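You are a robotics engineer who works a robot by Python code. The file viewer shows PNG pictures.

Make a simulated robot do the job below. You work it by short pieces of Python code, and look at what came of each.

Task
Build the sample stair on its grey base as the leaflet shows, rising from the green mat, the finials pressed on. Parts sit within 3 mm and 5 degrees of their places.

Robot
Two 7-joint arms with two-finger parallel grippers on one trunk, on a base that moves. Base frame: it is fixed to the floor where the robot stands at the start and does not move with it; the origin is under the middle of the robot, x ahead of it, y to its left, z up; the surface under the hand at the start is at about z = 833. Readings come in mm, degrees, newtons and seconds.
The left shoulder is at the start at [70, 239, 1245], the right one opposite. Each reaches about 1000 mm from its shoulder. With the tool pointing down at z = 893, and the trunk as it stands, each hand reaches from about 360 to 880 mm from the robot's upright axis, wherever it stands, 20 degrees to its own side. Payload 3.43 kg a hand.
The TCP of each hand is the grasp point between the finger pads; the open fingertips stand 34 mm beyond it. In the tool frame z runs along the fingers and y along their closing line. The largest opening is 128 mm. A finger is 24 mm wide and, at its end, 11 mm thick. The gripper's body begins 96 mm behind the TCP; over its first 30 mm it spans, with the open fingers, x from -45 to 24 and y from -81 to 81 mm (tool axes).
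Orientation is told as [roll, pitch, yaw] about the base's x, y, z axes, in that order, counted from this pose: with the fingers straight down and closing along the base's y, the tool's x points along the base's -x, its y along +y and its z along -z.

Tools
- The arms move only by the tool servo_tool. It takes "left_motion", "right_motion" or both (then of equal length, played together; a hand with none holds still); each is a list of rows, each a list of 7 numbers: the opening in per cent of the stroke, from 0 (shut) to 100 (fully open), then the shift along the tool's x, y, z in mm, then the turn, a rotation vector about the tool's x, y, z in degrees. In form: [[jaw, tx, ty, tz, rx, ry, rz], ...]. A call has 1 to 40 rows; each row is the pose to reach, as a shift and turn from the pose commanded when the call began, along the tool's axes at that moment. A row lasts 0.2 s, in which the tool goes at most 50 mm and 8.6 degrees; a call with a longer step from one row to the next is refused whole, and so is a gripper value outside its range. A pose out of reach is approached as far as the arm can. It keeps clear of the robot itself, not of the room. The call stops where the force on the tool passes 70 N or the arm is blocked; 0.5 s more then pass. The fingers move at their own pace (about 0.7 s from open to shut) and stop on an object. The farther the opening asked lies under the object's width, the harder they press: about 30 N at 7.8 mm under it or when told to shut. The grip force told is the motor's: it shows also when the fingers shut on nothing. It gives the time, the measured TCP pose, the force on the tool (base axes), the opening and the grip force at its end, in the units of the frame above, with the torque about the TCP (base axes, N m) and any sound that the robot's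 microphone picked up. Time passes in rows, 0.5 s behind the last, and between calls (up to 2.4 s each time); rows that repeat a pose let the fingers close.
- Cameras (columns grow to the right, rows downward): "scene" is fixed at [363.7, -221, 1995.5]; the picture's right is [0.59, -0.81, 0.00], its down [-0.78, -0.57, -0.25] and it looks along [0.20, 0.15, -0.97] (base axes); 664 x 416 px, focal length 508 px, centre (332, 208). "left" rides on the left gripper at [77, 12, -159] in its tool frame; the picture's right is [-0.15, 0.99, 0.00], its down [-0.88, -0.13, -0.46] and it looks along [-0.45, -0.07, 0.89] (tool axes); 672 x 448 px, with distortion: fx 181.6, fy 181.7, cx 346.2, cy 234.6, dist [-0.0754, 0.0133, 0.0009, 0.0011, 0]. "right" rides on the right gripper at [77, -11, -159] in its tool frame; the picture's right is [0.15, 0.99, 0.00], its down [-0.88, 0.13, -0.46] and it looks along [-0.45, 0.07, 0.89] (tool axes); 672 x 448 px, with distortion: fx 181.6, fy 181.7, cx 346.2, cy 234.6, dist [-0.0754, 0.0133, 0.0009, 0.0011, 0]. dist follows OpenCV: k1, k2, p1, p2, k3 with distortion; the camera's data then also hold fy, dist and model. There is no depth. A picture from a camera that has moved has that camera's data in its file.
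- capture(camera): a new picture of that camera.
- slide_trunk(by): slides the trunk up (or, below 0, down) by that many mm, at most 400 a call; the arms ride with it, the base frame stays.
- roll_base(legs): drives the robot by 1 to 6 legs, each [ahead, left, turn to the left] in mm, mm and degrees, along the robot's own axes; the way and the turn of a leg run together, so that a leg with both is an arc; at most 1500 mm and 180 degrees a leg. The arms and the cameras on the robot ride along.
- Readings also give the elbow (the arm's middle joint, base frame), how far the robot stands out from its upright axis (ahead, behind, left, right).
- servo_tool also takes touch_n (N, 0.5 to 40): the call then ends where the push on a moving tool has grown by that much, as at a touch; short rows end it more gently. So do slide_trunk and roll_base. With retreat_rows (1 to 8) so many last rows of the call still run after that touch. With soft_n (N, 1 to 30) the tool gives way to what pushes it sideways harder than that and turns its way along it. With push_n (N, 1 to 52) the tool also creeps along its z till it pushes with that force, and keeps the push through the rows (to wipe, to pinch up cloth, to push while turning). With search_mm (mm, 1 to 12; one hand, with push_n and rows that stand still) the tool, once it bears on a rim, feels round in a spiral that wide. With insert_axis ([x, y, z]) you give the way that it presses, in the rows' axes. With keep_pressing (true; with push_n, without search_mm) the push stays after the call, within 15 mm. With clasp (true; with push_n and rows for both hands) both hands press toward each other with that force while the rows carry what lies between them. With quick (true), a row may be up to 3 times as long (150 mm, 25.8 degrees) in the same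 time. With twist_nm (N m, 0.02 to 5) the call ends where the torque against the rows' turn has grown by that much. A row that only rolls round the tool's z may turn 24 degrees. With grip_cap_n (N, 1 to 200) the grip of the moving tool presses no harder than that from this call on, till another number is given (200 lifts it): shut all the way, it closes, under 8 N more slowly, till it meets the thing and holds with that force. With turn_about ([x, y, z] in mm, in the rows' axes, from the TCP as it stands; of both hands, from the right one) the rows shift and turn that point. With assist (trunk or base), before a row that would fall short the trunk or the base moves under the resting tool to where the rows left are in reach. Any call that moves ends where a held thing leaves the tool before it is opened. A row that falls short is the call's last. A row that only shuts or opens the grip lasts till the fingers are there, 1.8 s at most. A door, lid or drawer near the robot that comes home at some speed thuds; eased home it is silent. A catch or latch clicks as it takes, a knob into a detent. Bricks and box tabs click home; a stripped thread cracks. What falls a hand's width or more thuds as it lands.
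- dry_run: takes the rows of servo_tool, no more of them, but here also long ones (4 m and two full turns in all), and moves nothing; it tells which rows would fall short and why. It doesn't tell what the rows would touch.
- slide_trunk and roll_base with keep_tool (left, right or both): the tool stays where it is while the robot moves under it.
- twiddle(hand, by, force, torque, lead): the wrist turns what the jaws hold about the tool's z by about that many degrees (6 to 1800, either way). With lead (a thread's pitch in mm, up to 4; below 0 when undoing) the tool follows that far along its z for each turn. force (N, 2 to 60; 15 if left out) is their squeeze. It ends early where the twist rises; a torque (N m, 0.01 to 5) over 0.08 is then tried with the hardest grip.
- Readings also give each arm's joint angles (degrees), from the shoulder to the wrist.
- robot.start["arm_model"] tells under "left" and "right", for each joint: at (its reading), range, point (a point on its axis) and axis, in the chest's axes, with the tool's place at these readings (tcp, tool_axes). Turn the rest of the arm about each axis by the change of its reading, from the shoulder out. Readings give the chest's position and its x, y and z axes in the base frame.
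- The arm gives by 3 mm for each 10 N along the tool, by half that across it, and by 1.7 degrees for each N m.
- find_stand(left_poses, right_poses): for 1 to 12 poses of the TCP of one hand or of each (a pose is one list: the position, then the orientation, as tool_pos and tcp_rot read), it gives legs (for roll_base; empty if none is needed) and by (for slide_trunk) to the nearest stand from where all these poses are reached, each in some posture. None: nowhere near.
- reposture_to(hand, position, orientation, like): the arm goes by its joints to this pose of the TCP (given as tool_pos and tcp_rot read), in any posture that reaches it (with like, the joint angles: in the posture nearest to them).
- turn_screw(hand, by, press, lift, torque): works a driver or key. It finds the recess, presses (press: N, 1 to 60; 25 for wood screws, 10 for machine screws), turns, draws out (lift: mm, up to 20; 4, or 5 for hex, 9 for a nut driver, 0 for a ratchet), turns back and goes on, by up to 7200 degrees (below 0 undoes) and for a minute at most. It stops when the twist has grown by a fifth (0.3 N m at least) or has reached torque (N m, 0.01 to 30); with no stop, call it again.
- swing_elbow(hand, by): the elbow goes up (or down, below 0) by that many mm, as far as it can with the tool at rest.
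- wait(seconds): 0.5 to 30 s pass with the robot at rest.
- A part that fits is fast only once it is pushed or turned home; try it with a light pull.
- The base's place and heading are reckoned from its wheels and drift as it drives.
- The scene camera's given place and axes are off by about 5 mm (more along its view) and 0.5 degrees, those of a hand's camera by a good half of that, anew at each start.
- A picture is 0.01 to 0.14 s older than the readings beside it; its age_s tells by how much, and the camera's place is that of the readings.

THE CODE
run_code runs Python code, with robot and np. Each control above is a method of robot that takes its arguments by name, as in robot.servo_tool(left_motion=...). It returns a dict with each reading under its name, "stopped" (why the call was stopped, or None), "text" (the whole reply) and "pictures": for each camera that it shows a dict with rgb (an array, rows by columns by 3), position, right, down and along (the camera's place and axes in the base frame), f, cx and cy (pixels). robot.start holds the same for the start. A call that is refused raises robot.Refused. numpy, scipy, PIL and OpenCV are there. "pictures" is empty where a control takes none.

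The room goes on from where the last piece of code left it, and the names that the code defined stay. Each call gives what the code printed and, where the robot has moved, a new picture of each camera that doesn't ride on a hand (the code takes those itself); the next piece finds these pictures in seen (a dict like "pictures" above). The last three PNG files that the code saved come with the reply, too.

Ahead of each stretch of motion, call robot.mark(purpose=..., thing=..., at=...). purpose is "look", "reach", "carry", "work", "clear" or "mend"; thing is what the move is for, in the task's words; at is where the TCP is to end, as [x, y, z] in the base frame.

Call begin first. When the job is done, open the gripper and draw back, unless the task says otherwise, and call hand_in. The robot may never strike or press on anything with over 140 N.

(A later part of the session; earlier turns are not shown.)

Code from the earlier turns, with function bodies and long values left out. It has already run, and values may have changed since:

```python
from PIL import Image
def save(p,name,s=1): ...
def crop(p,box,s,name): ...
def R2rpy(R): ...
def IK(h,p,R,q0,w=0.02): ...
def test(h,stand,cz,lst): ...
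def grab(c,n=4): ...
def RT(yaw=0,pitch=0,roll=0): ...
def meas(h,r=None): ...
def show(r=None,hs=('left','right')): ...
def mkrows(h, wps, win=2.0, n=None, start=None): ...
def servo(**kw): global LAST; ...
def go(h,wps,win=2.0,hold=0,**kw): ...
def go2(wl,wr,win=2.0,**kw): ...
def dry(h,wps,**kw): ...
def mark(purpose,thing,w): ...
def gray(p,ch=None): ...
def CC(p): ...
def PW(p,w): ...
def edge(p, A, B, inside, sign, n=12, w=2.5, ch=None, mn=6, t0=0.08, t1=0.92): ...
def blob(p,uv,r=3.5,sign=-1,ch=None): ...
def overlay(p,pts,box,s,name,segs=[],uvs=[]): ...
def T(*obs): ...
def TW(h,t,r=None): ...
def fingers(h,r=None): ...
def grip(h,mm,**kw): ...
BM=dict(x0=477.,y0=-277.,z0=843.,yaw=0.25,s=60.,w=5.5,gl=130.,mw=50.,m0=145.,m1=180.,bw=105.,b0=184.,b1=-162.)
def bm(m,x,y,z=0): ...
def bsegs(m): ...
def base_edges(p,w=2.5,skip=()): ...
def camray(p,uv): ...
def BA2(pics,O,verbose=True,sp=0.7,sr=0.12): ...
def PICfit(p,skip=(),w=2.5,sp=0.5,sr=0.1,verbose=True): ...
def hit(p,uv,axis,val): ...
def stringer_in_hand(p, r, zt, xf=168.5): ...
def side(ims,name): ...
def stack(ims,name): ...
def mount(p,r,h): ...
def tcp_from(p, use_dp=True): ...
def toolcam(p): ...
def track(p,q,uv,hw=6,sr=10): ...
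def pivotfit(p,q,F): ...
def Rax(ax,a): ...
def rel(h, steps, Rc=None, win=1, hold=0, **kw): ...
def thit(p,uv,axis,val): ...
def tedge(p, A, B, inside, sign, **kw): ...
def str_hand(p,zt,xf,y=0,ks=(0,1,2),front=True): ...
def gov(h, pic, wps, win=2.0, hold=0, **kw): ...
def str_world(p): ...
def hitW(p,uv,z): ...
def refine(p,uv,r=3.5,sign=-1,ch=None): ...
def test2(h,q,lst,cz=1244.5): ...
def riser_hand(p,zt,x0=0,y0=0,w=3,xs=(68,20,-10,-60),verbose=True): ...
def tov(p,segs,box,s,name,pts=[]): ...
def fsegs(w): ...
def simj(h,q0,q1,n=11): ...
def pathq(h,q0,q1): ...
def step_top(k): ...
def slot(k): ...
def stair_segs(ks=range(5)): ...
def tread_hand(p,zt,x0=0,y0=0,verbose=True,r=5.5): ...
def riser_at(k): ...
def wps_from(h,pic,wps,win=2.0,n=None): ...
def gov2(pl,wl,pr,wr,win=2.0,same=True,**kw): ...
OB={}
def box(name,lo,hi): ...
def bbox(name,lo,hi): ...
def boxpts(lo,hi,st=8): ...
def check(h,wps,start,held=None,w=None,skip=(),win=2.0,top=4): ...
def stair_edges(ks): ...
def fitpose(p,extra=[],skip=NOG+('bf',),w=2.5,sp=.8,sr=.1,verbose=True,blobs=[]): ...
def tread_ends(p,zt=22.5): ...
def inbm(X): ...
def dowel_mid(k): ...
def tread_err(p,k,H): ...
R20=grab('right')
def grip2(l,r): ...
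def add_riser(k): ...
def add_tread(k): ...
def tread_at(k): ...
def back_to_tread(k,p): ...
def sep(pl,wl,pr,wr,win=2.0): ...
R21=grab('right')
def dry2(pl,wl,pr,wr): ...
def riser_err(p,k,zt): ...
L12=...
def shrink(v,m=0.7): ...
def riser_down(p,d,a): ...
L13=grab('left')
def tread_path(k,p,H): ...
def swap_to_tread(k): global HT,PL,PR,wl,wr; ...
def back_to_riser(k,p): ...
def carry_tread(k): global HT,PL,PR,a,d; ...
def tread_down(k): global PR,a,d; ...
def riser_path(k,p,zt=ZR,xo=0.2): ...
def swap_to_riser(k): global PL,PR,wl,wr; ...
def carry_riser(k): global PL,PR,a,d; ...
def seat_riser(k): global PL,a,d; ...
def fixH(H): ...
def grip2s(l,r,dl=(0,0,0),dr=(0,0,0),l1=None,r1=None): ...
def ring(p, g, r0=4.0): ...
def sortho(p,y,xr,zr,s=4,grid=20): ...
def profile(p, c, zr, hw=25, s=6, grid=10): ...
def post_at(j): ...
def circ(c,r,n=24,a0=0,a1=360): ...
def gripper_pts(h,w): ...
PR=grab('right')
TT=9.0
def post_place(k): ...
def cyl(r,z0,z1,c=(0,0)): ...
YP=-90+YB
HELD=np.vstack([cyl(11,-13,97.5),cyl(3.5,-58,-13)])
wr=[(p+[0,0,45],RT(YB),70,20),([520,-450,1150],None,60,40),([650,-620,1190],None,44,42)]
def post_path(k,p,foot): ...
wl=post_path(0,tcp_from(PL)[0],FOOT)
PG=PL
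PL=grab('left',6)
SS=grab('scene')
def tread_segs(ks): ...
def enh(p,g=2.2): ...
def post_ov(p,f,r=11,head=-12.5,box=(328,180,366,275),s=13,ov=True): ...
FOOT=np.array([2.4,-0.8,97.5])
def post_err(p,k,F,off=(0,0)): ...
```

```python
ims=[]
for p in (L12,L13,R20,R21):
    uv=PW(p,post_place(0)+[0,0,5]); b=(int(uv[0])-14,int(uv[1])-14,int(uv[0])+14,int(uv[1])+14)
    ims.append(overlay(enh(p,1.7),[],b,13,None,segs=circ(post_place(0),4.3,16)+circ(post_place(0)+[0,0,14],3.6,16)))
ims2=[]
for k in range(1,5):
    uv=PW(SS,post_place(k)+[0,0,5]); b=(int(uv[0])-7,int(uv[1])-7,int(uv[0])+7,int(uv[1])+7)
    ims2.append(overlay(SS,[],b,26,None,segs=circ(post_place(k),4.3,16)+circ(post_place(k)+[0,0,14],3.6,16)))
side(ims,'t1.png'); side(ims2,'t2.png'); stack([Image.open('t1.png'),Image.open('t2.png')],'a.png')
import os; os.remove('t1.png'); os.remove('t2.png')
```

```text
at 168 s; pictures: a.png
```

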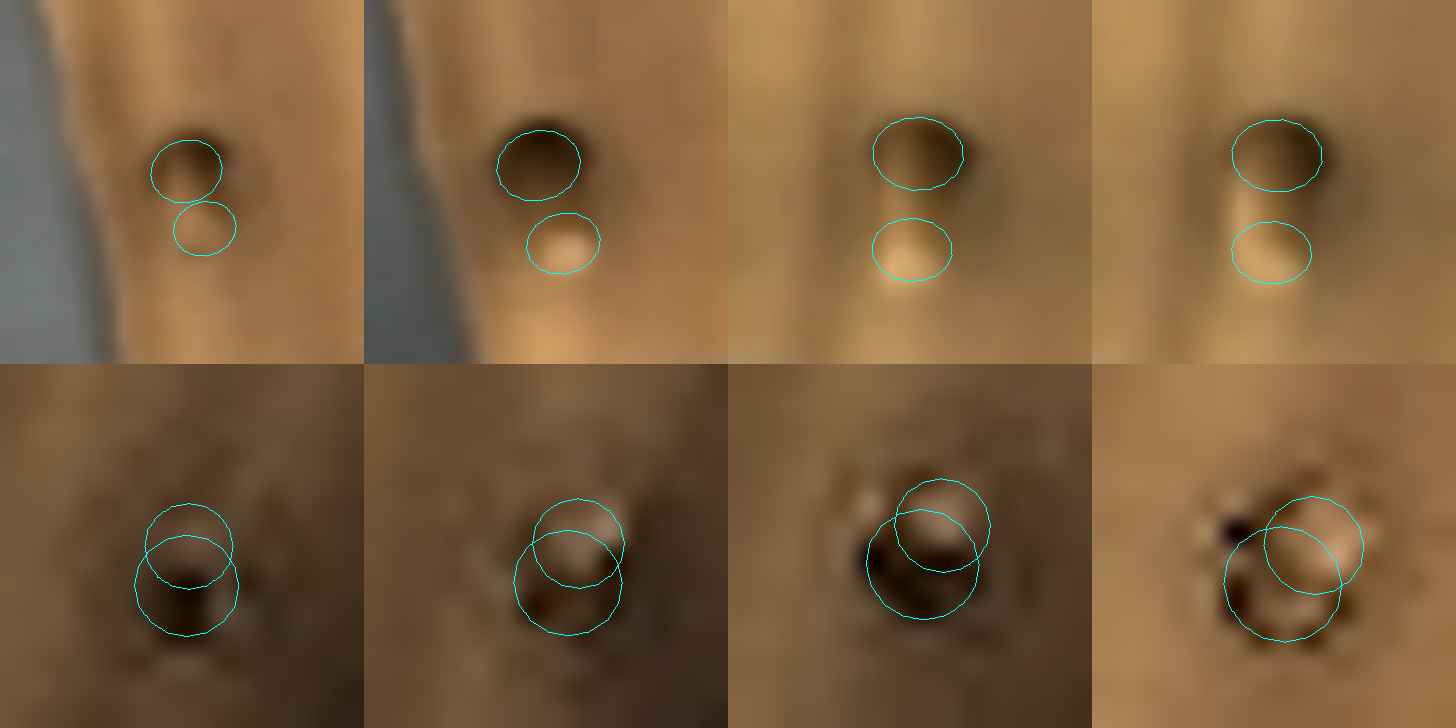

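```python
def post_down(k,F,d,touch=5):
    global PL
    x,y=shrink(d); h=-d[2]
    rel('left',[((x,y,-max(0.5,h-20.5)),None,0,2),((x,y,-(h-10)),None,0,2.5),((x,y,-(h+5)),None,0,3.2)],Rc=tcp_from(PL)[1],touch_n=touch)
    PL=grab('left',6); fitpose(PL,[]); return post_err(PL,k,F)
d=post_err(PL,0,FOOT,(.2,.3)); PH=PL; d=post_down(0,FOOT,d)
side([post_ov(PH,FOOT),post_ov(PL,FOOT),post_ov(PL,FOOT,ov=False)],'a.png')
```

```text
foot [ 533.95 -171.47  915.03] need [2.32 2.47] over tread 23.6 tilt [0.   0.05]
left W [ 537.09 -170.87 1005.7 ] [  0.    0.3 -90. ] F [-0.2  -0.36 -1.8 ] T [ 0.01 -0.05 -0.01] w 21.9 g 30.2 q [ 83.  26. -81. 113.  86. -98.  -4.]
stopped: stopped in row 6 (left hand): the force on the tool changed by as much as was asked; the commanded pose now lies on the row's line, as far along as the tool got | t 170.1 | chest z 1244.3
  > left joints allow a turn about the tool's z of: [160.0, -180.0]
  > stopped in row 6 (left hand): the force on the tool changed by as much as was asked; the commanded pose now lies on the row's line, as far along as the tool got
dp [-0.51  1.7   0.68 -0.17 -0.04 -0.04] n 29 med 0.05 TCP [ 536.89 -172.77 1006.29] [ -0.05   0.14 -89.97]
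foot [ 536.   -170.14  908.79] need [0.08 0.84] over tread 17.3 tilt [-0.05  0.14]
at 170 s; pictures: scene, a.png
```

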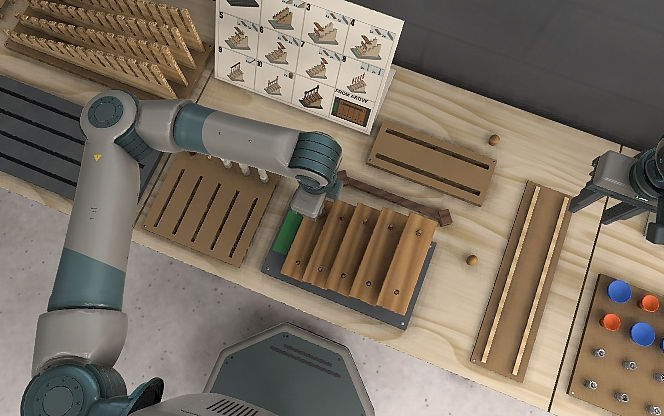

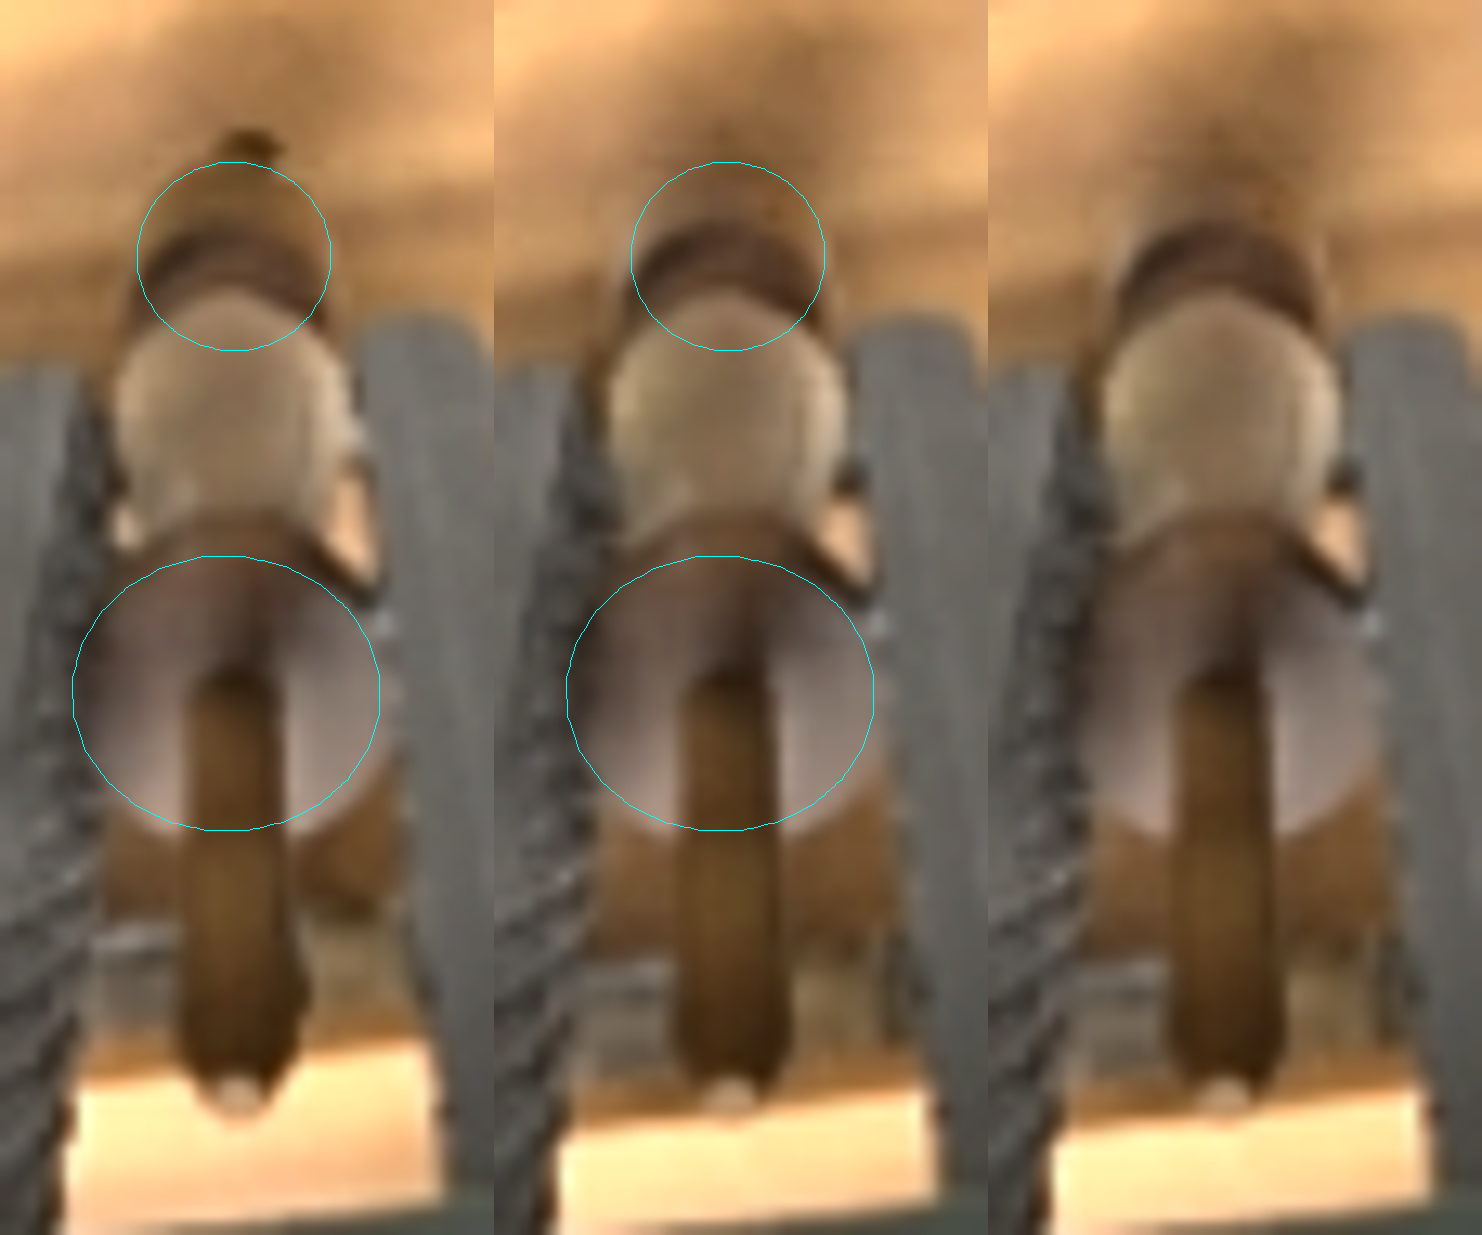

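```python
rel('left',[((0,0.6,1.2),None,0,1.2),((0,1.4,1.0),None,0,1.0),((0,1.4,-7),None,0,2),((0,1.4,-22),None,0,3.2)],Rc=tcp_from(PL)[1],touch_n=5)
PH=PL; PL=grab('left',6); fitpose(PL,[]); d=post_err(PL,0,FOOT)
side([post_ov(PH,FOOT),post_ov(PL,FOOT),post_ov(PL,FOOT,ov=False)],'a.png')
```

```text
left W [ 537.39 -168.89  989.9 ] [  0.    0.2 -90. ] F [ 0.27 -0.58  0.  ] T [-0.05 -0.04 -0.01] w 21.8 g 30.1 q [ 82.  27. -82. 113.  84. -97.  -5.]
stopped: stopped in row 12 (left hand): the force on the tool changed by as much as was asked; the commanded pose now lies on the row's line, as far along as the tool got | t 173.1 | chest z 1244.3
  > left joints allow a turn about the tool's z of: [160.0, -180.0]
  > stopped in row 12 (left hand): the force on the tool changed by as much as was asked; the commanded pose now lies on the row's line, as far along as the tool got
dp [ 0.27  1.7   0.66 -0.16  0.02 -0.01] n 28 med 0.06 TCP [ 537.02 -170.41  990.04] [ -0.1    0.04 -89.87]
foot [ 536.05 -167.94  892.54] need [ 0.03 -1.37] over tread 1.1 tilt [-0.1   0.04]
at 173 s; pictures: scene, a.png
```

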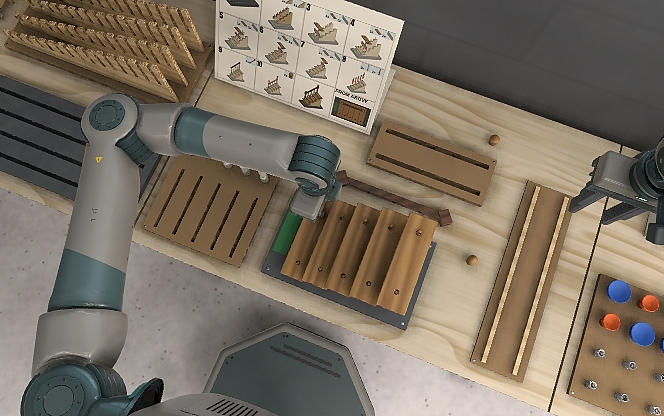

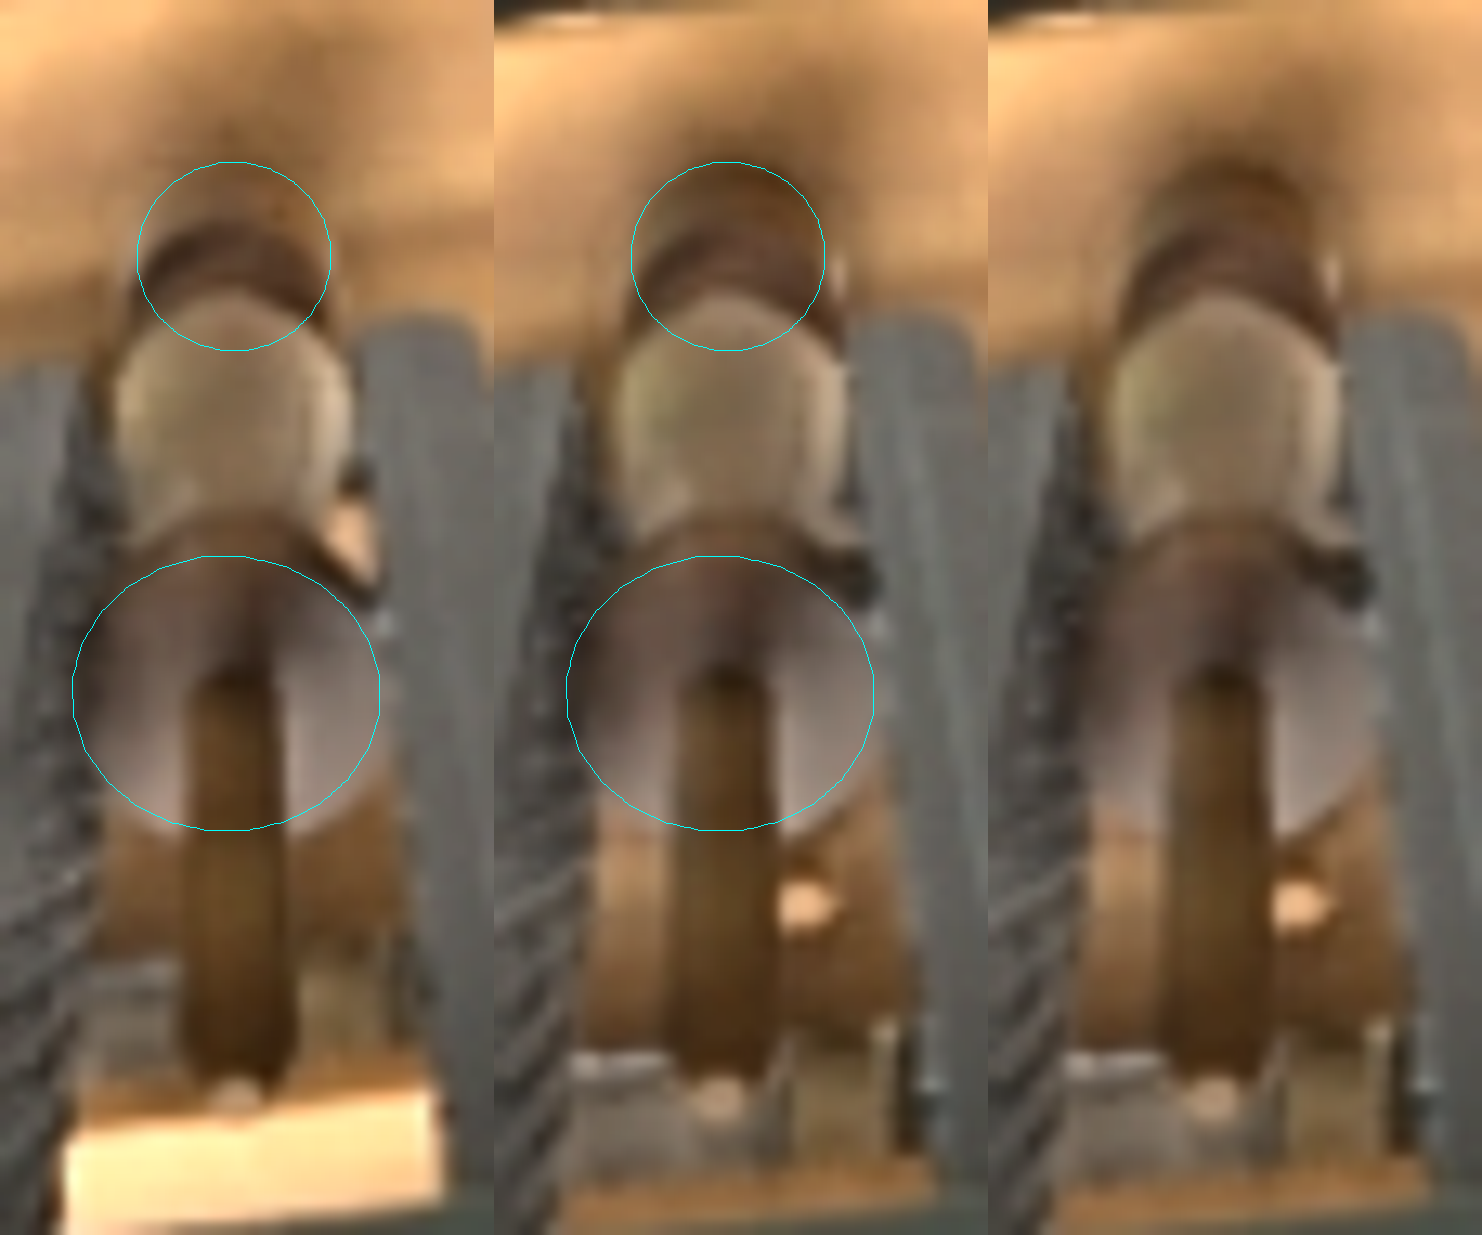

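```python
def add_post(k):
    c=post_place(k); r=11 if k in (0,4) else 8.5
    box('post%d'%k,c+[-r,-r,0],c+[r,r,110 if k in (0,4) else 30]); box('pin%d'%k,c+[-3.5,-3.5,0],c+[3.5,3.5,156 if k in (0,4) else 135])
    if k not in (0,4): box('vase%d'%k,c+[-7.5,-7.5,0],c+[7.5,7.5,110])
def to_post(j,k_done,p,zg):
    g=post_at(j)+[0.5,-1.3,0]; top=post_place(k_done)[2]+(156 if k_done in (0,4) else 135)+34+10
    ztop=(995 if j>2 else 973)+34+14
    return [([p[0],p[1],top+8],RT(YP),44,32),(g+[0,-25,max(ztop+22,top-0.42*(g[1]-p[1]))],None,44,42),(g+[0,0,ztop],None,42,32),(g+[0,0,zg+25],None,40,36),(g+[0,0,zg],None,40,20)]
mark('clear','lower newel',post_place(0)+[0,0,200]); grip('left',44); add_post(0)
PL=grab('left',6); fitpose(PL,[]); PN0=PL
wl=to_post(0,0,tcp_from(PL)[0],887.5); check('left',wl,tcp_from(PL),top=7); dry('left',wl,start=tcp_from(PL))
crop(enh(PL,1.6),(300,160,400,290),8,'a.png')
```

```text
left W [ 536.58 -165.59  988.4 ] [  0.    0.3 -90. ] F [-0.49 -0.7   0.1 ] T [-0.01 -0.01 -0.02] w 43.7 g 0.2 q [ 82.  27. -82. 113.  84. -97.  -5.]
stopped: None | t 174.4 | chest z 1244.4
  > left joints allow a turn about the tool's z of: [160.0, -180.0]
dp [-0.49  1.17  0.77 -0.12 -0.04 -0.02] n 23 med 0.09 TCP [ 536.42 -168.75  989.95] [ -0.04   0.15 -89.85]
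15 rows; [(8.5, 15.0, ('hand', 'pinR0')), (10.6, 0.0, ('hand', 'post0')), (11.0, 15.0, ('hand', 'postR0')), (14.8, 5.25, ('hand', 'pin0')), (23.4, 15.0, ('hand', 'pinR1')), (29.2, 0.0, ('hand', 'tread1')), (29.5, 15.0, ('hand', 'table'))]
15 every row is in reach
at 174 s; pictures: scene, a.png
```

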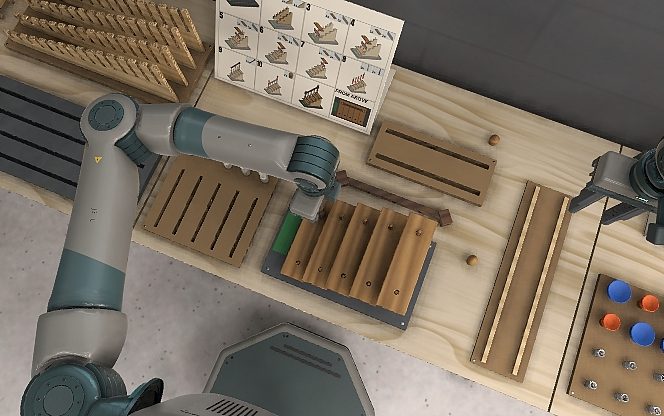

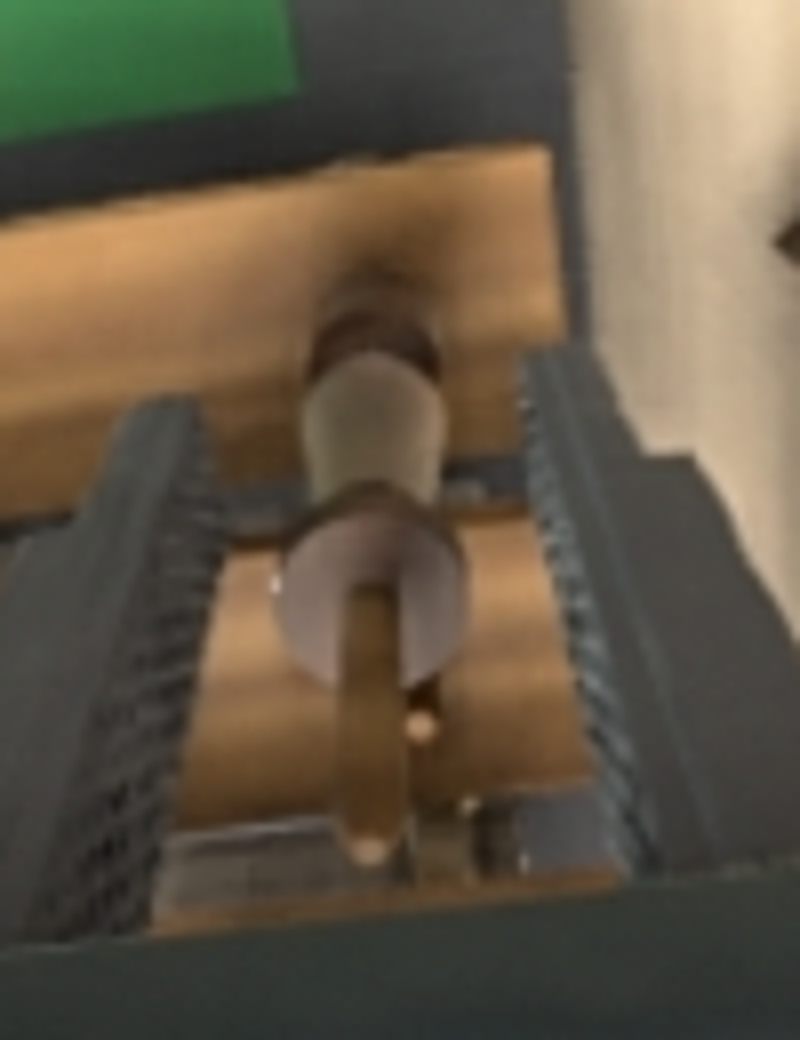

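```python
mark('reach','first baluster',post_at(0)+[0,0,887.5]); gov('left',PL,wl)
PL=grab('left',6); print(tcp_from(PL)[0],R2rpy(tcp_from(PL)[1]))
def bal_ov(p,f,ov=True,box=(322,175,372,295),s=10,g=1.6):
    return tov(enh(p,g),(circ(f,8.5)+circ(np.array(f)+[0,0,-110],6)) if ov else [],box,s,None)
zf=tcp_from(PL)[0][2]-837.5
side([bal_ov(PL,[1.3,-.5,zf]),bal_ov(PL,[1.3,-.5,zf],False)],'a.png')
```

```text
left W [573.77  -8.82 885.7 ] [ -0.1   0.2 -89.5] F [ 0.27  1.07 -0.2 ] T [ 0.02 -0.04  0.02] w 41.2 g 0.1 q [ 74.  45. -88. 108.  76. -86. -26.]
stopped: None | t 177.9 | chest z 1246.4
  > left joints allow a turn about the tool's z of: [140.0, -200.0]
[575.08 -10.84 885.55] [ -0.17   0.21 -89.49]
at 178 s; pictures: scene, a.png
```

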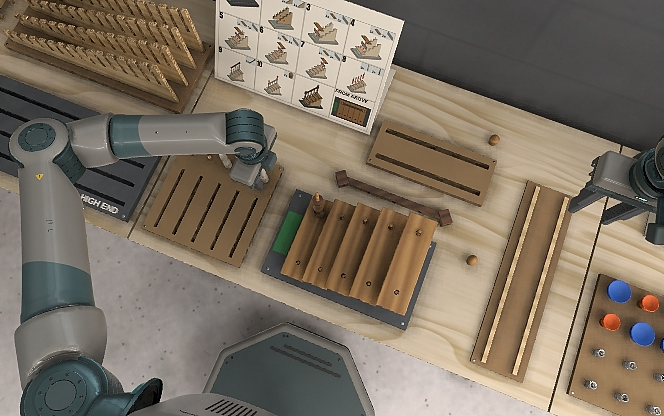

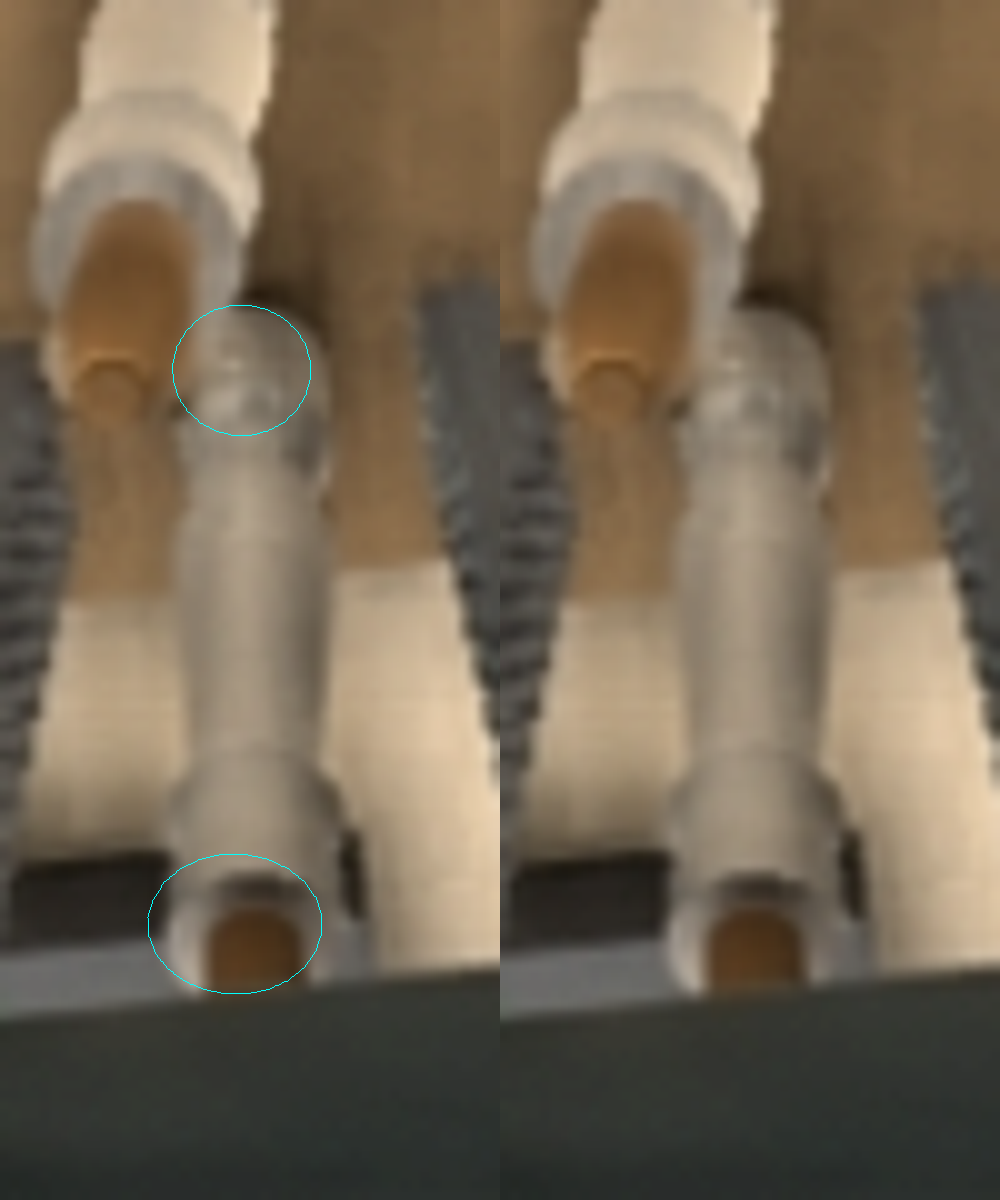

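```python
def grips(h,mm,d=(0,0,0),m1=None):
    a=[float(x) for x in meas(h)[1].T@np.array(d,float)]; m1=mm if m1 is None else m1
    x=servo(**{h+'_motion':[[m1/1.28]+a+[0,0,0],[m1/1.28]+a+[0,0,0],[mm/1.28]+a+[0,0,0]]}); show(x,(h,))
grips('left',0,(1.1,0,0),26); OB.pop('postR0'); OB.pop('pinR0')
PL=grab('left',6); PG=PL; print(tcp_from(PL)[0],R2rpy(tcp_from(PL)[1]))
zf=48.3
side([bal_ov(PL,[1.0,-.4,zf]),bal_ov(PL,[1.3,-.5,zf],False)],'a.png')
FOOT=np.array([1.0,-.4,zf]); HELD=np.vstack([cyl(8.5,zf-110,zf),cyl(3.5,zf-135,zf-110)])
wl=post_path(1,tcp_from(PL)[0],FOOT); check('left',wl,tcp_from(PL),HELD,w=17,top=8,skip=('table',))
```

```text
left W [574.16  -8.5  886.  ] [  0.4   0.  -89.5] F [-0.44 -0.51  0.6 ] T [ 0.01 -0.    0.01] w 15.7 g 29.7 q [ 74.  45. -87. 109.  76. -85. -26.]
stopped: None | t 178.9 | chest z 1246.4
  > left joints allow a turn about the tool's z of: [140.0, -200.0]
[575.57  -9.85 886.09] [  0.33   0.11 -89.49]
17 rows; [(5.2, 17.0, ('held', 'dow11')), (10.7, 17.0, ('hand', 'tread2')), (14.3, 17.0, ('held', 'tread2')), (17.9, 17.0, ('hand', 'str21')), (19.5, 15.5, ('held', 'str21')), (19.7, 17.0, ('hand', 'dow11')), (19.9, 0.0, ('hand', 'pinR1')), (22.0, 17.0, ('held', 'tread1'))]
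at 179 s; pictures: scene, a.png
```

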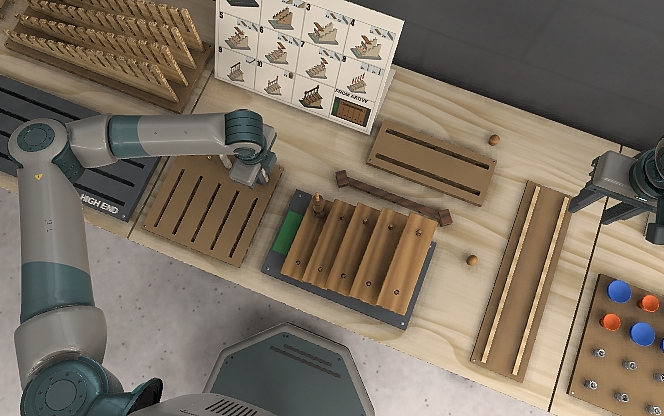

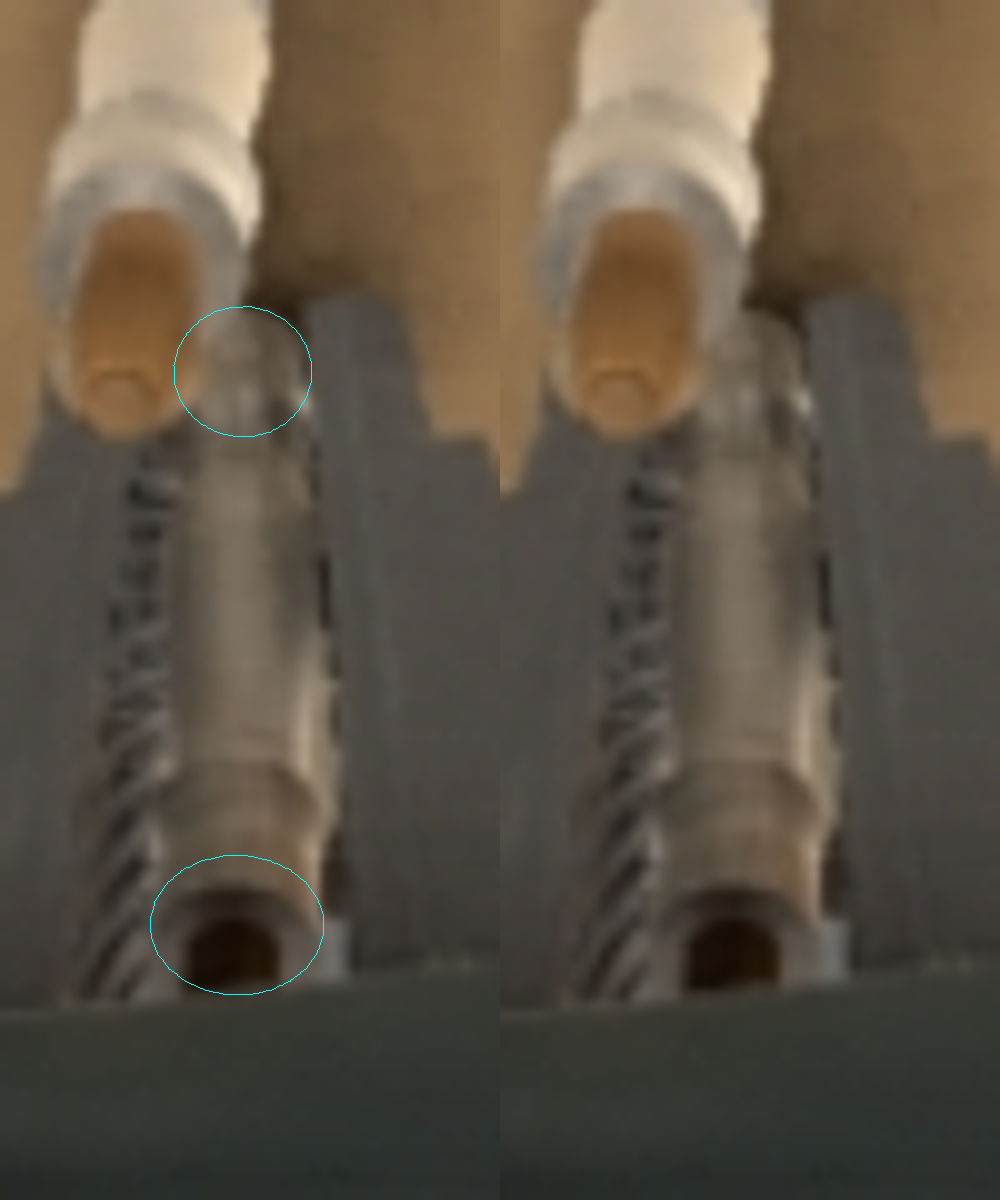

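```python
FOOT=np.array([1.5,-.5,48.3])
def post_path(k,p,foot):
    g=post_place(k)+[-foot[1],-foot[0]+1.0,foot[2]+17+5]
    w=[(p+[0,0,30],None,0,14),([500,p[1]-10,p[2]+75],RT(YP),0,30),([474,-130,g[2]-20*k+45],None,0,42),([478,g[1]+2,g[2]+38],None,0,42)]
    return w+[(g+[0,0,30],None,0,30),(g,None,0,12)]
def ringblobs(p,ks):
    out=[]
    for k in ks:
        g=bm(BM,-60,106.6-52*k,step_top(k)+8); uv=PW(p,g)
        if 10<uv[0]<660 and 10<uv[1]<275: e=ring(p,g); out.append((g,PW(p,g+[e[0],e[1],0]))); print('ring',k,e)
    return out
def carry_post(k,name):
    global PL,d
    mark('carry',name,post_place(k)+[0,0,FOOT[2]]); gov('left',PL,post_path(k,tcp_from(PL)[0],FOOT))
    PL=grab('left',6); fitpose(PL,[],sp=1.5,sr=.15); ringblobs(PL,range(max(0,k-2),min(5,k+2))); d=post_err(PL,k,FOOT,(0.1,1.0))
    overlay(PL,[],(190,60,420,300),5,'b.png',segs=tread_segs(range(max(0,k-2),min(5,k+2)))+[s[:2] for kk,s in bsegs(BM).items() if kk[0]=='m'],uvs=PL['uvs'])
def bal_ov(p,f,ov=True,box=(322,175,372,295),s=8,g=1.6):
    return tov(enh(p,g),(circ(f,8)) if ov else [],box,s,None)
carry_post(1,'first baluster')
side([bal_ov(PG,FOOT),bal_ov(PL,FOOT),bal_ov(PL,FOOT,False)],'a.png')
```

```text
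left W [ 540.29 -223.88 1001.1 ] [ -0.3   0.  -89.4] F [0.2  0.36 0.1 ] T [-0.02 -0.04  0.03] w 15.7 g 30.1 q [ 85.  20. -84. 108.  87. -96.  -1.]
stopped: None | t 182.7 | chest z 1242.2
  > left joints allow a turn about the tool's z of: [170.0, -170.0]
dp [ 0.3   2.01  0.79 -0.12  0.01 -0.02] n 25 med 0.08 TCP [ 539.07 -225.86 1001.38] [ -0.44  -0.2  -89.32]
ring 0 [-0.   0.6]
ring 1 [ 0.6  -0.15]
ring 2 [1.05 0.45]
foot [ 538.18 -224.54  953.09] need [-1.69  4.24] over tread 23.6 tilt [-0.44 -0.2 ]
at 183 s; pictures: scene, b.png, a.png
```

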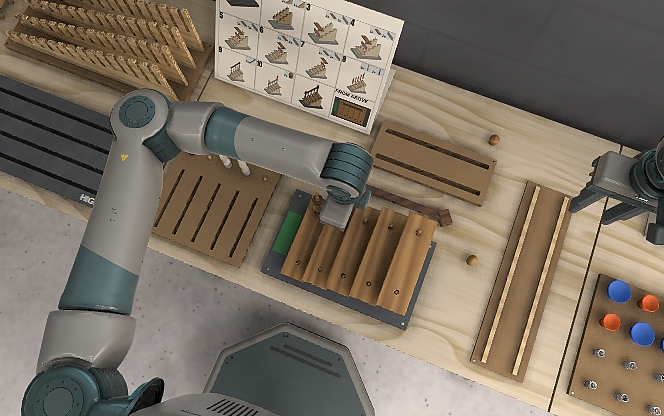

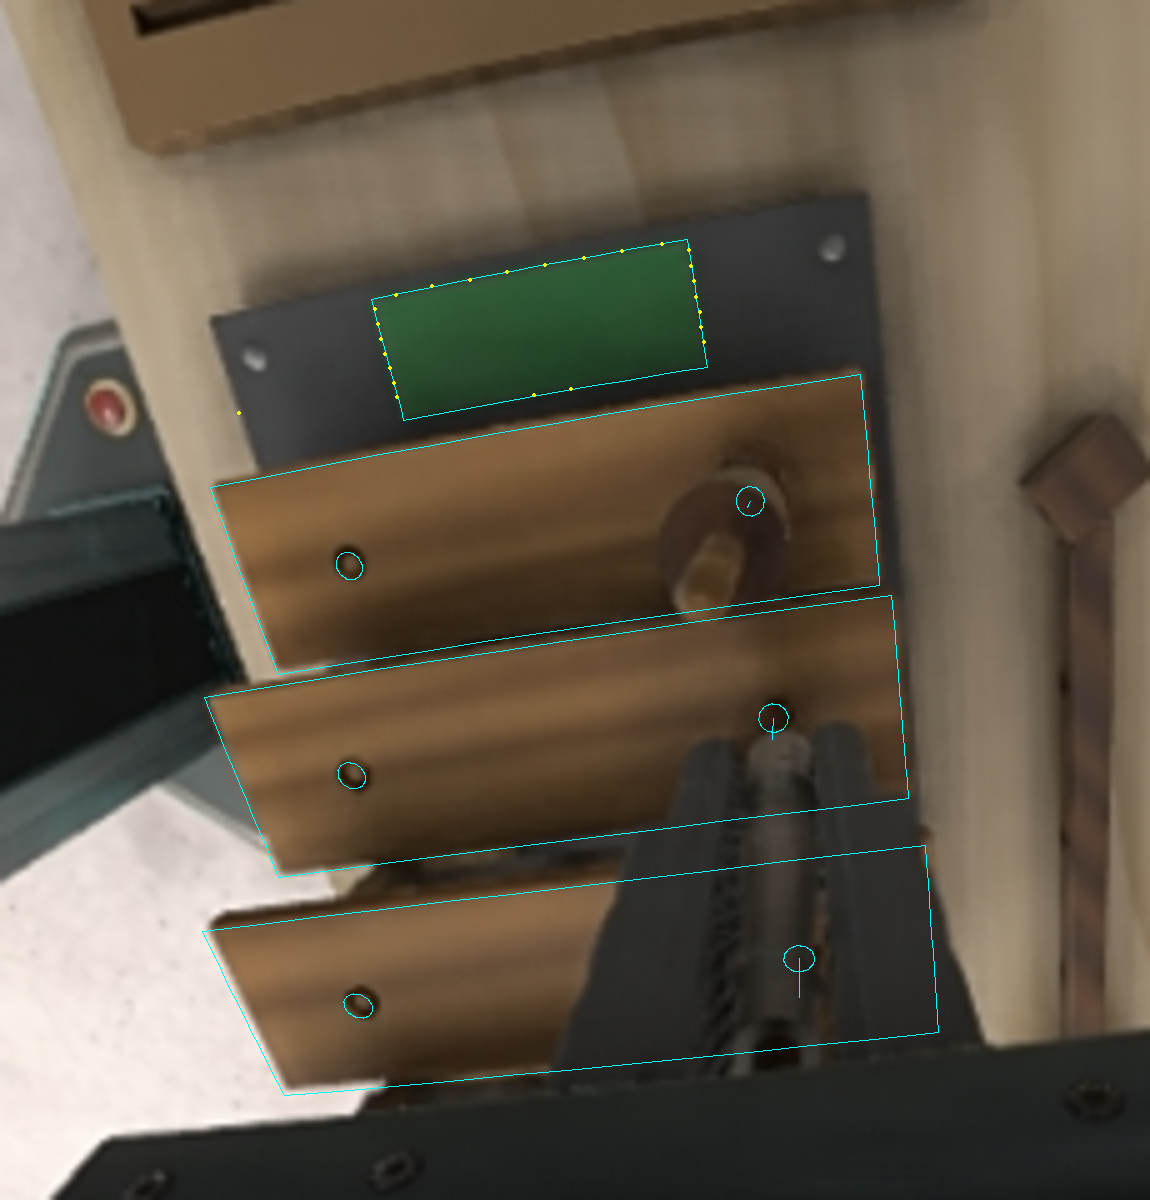

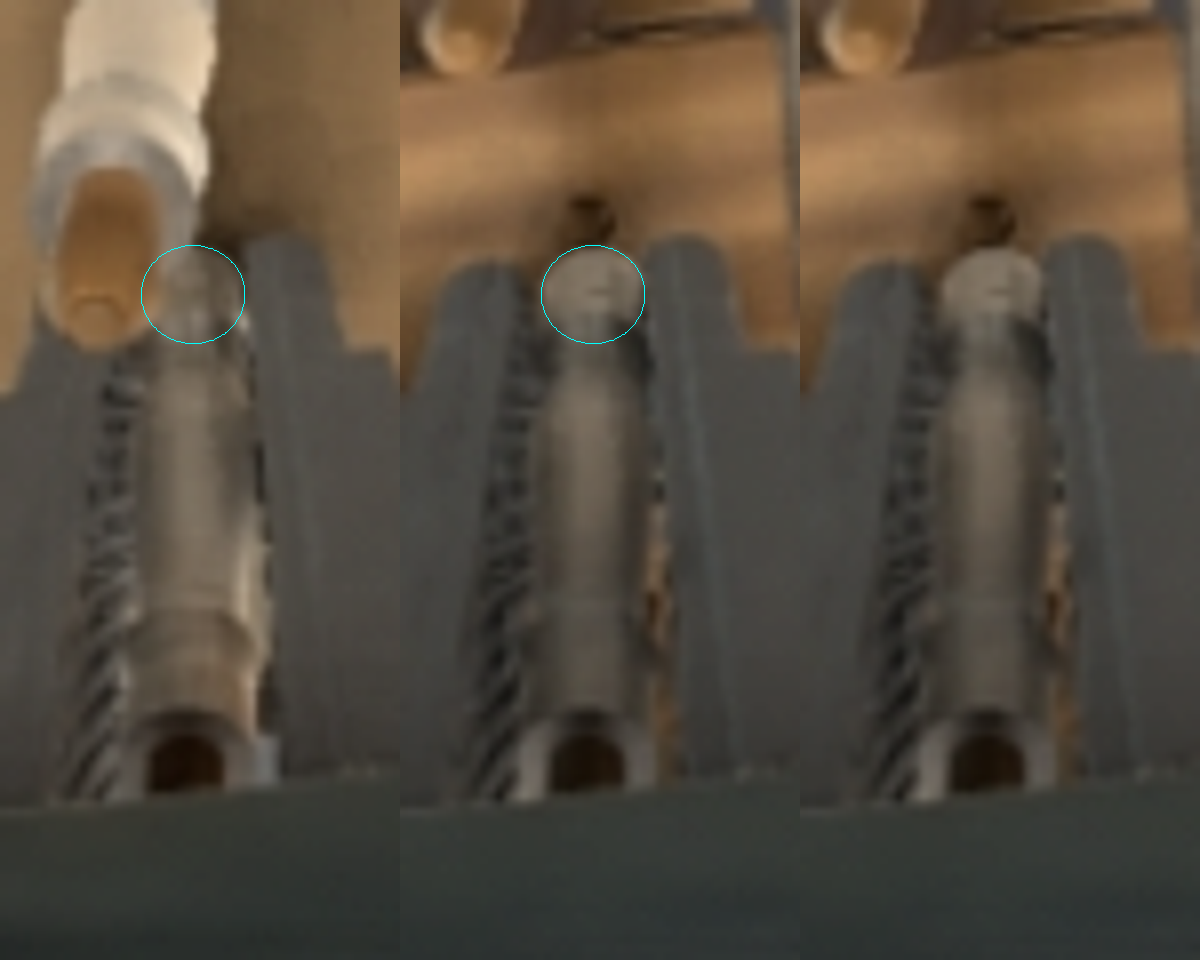

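```python
FOOT=np.array([1.15,-.5,48.3]); print('hole',hit(PL,(345.9,202.4),2,post_place(1)[2])-post_place(1))
def post_near(k,off=(0.2,0.8)):
    global PL,d
    d=post_err(PL,k,FOOT,off); x,y=shrink(d); Rc=tcp_from(PL)[1]; dR=RT(R2rpy(Rc)[2])@Rc.T; e=dR@Rc@FOOT-Rc@FOOT
    rel('left',[((x-e[0],y-e[1],d[2]+19.3),dR,0,2.5)],Rc=Rc,touch_n=3)
    PL=grab('left',6); fitpose(PL,[],sp=1.5,sr=.15); ringblobs(PL,range(max(0,k-2),min(5,k+2))); d=post_err(PL,k,FOOT,off)
post_near(1); side([bal_ov(PL,FOOT),bal_ov(PL,FOOT,False)],'a.png')
```

```text
hole [1.82 1.52 0.  ]
foot [ 538.19 -224.89  953.09] need [-1.59  4.39] over tread 23.6 tilt [-0.44 -0.2 ]
left W [ 535.89 -219.26  995.9 ] [  0.1   0.2 -89.5] F [-0.51  0.44 -0.4 ] T [ 0.04 -0.02  0.03] w 15.7 g 29.7 q [ 84.  20. -84. 110.  86. -95.  -1.]
stopped: None | t 183.9 | chest z 1242.2
  > left joints allow a turn about the tool's z of: [170.0, -170.0]
dp [-0.72  1.17  1.17 -0.09 -0.02 -0.02] n 25 med 0.06 TCP [ 535.78 -221.49  996.27] [  0.04   0.01 -89.56]
ring 0 [0.3 0.9]
ring 1 [ 0.15 -0.3 ]
ring 2 [0.45 1.2 ]
foot [ 535.31 -220.34  947.97] need [ 1.29 -0.17] over tread 18.5 tilt [0.04 0.01]
at 184 s; pictures: scene, a.png
```

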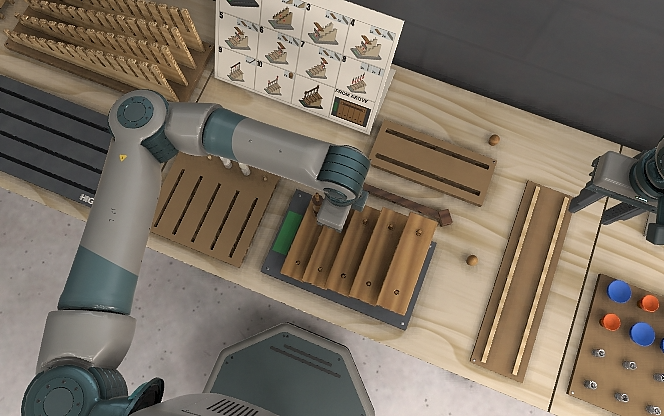

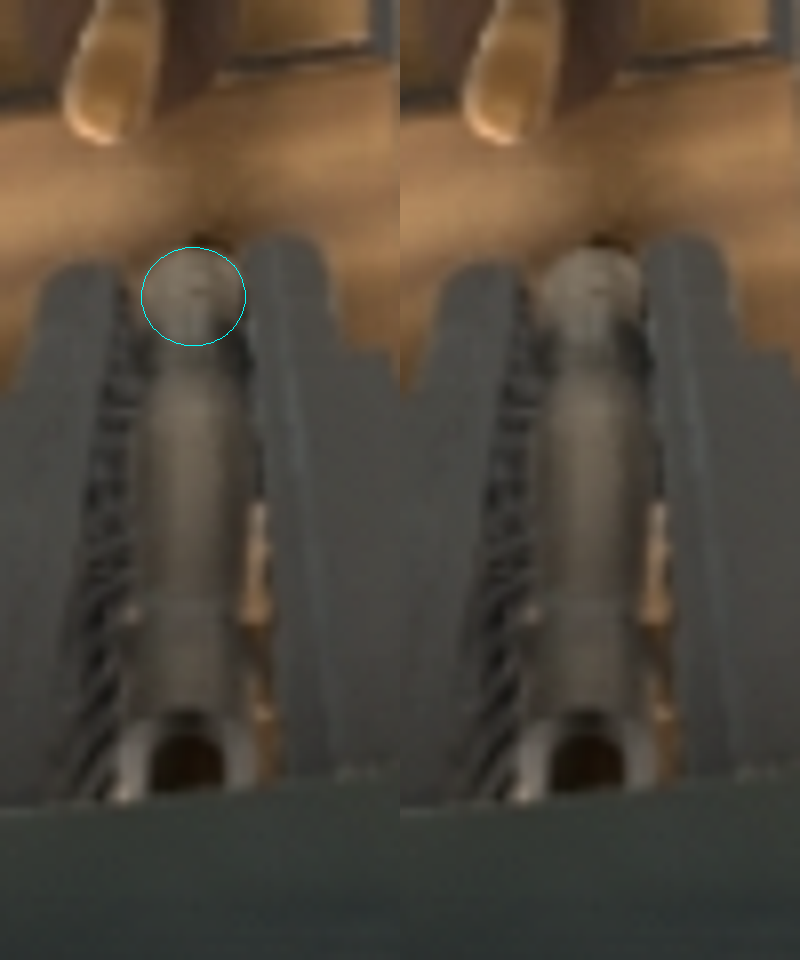

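```python
def post_seat(k,x,y,touch=5,off=(0,0)):
    global PL,d
    h=-d[2]
    rel('left',[((x,y,-max(0.0,h-19.5)),None,0,1.0 if np.hypot(x,y)<2 else 1.5),((x,y,-(h-11)),None,0,2.2),((x,y,-(h+5)),None,0,3.2)],Rc=tcp_from(PL)[1],touch_n=touch)
    PL=grab('left',6); fitpose(PL,[],sp=1.5,sr=.15); d=post_err(PL,k,FOOT,off)
post_seat(1,1.3,0); side([bal_ov(PL,FOOT),bal_ov(PL,FOOT,False)],'a.png')
```

```text
left W [ 537.42 -219.33  976.5 ] [  0.    0.3 -89.5] F [-0.31  1.21 -0.1 ] T [0.03 0.01 0.01] w 15.7 g 30.0 q [ 84.  20. -86. 109.  84. -94.  -1.]
stopped: stopped in row 11 (left hand): the force on the tool changed by as much as was asked; the commanded pose now lies on the row's line, as far along as the tool got | t 186.7 | chest z 1242.2
  > left joints allow a turn about the tool's z of: [170.0, -170.0]
  > stopped in row 11 (left hand): the force on the tool changed by as much as was asked; the commanded pose now lies on the row's line, as far along as the tool got
dp [ 0.05  1.12  0.28 -0.07  0.01 -0.03] n 25 med 0.06 TCP [ 537.59 -221.65  977.05] [ -0.08   0.17 -89.4 ]
foot [ 537.   -220.36  928.75] need [-0.61 -0.94] over tread -0.7 tilt [-0.08  0.17]
at 187 s; pictures: scene, a.png
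```

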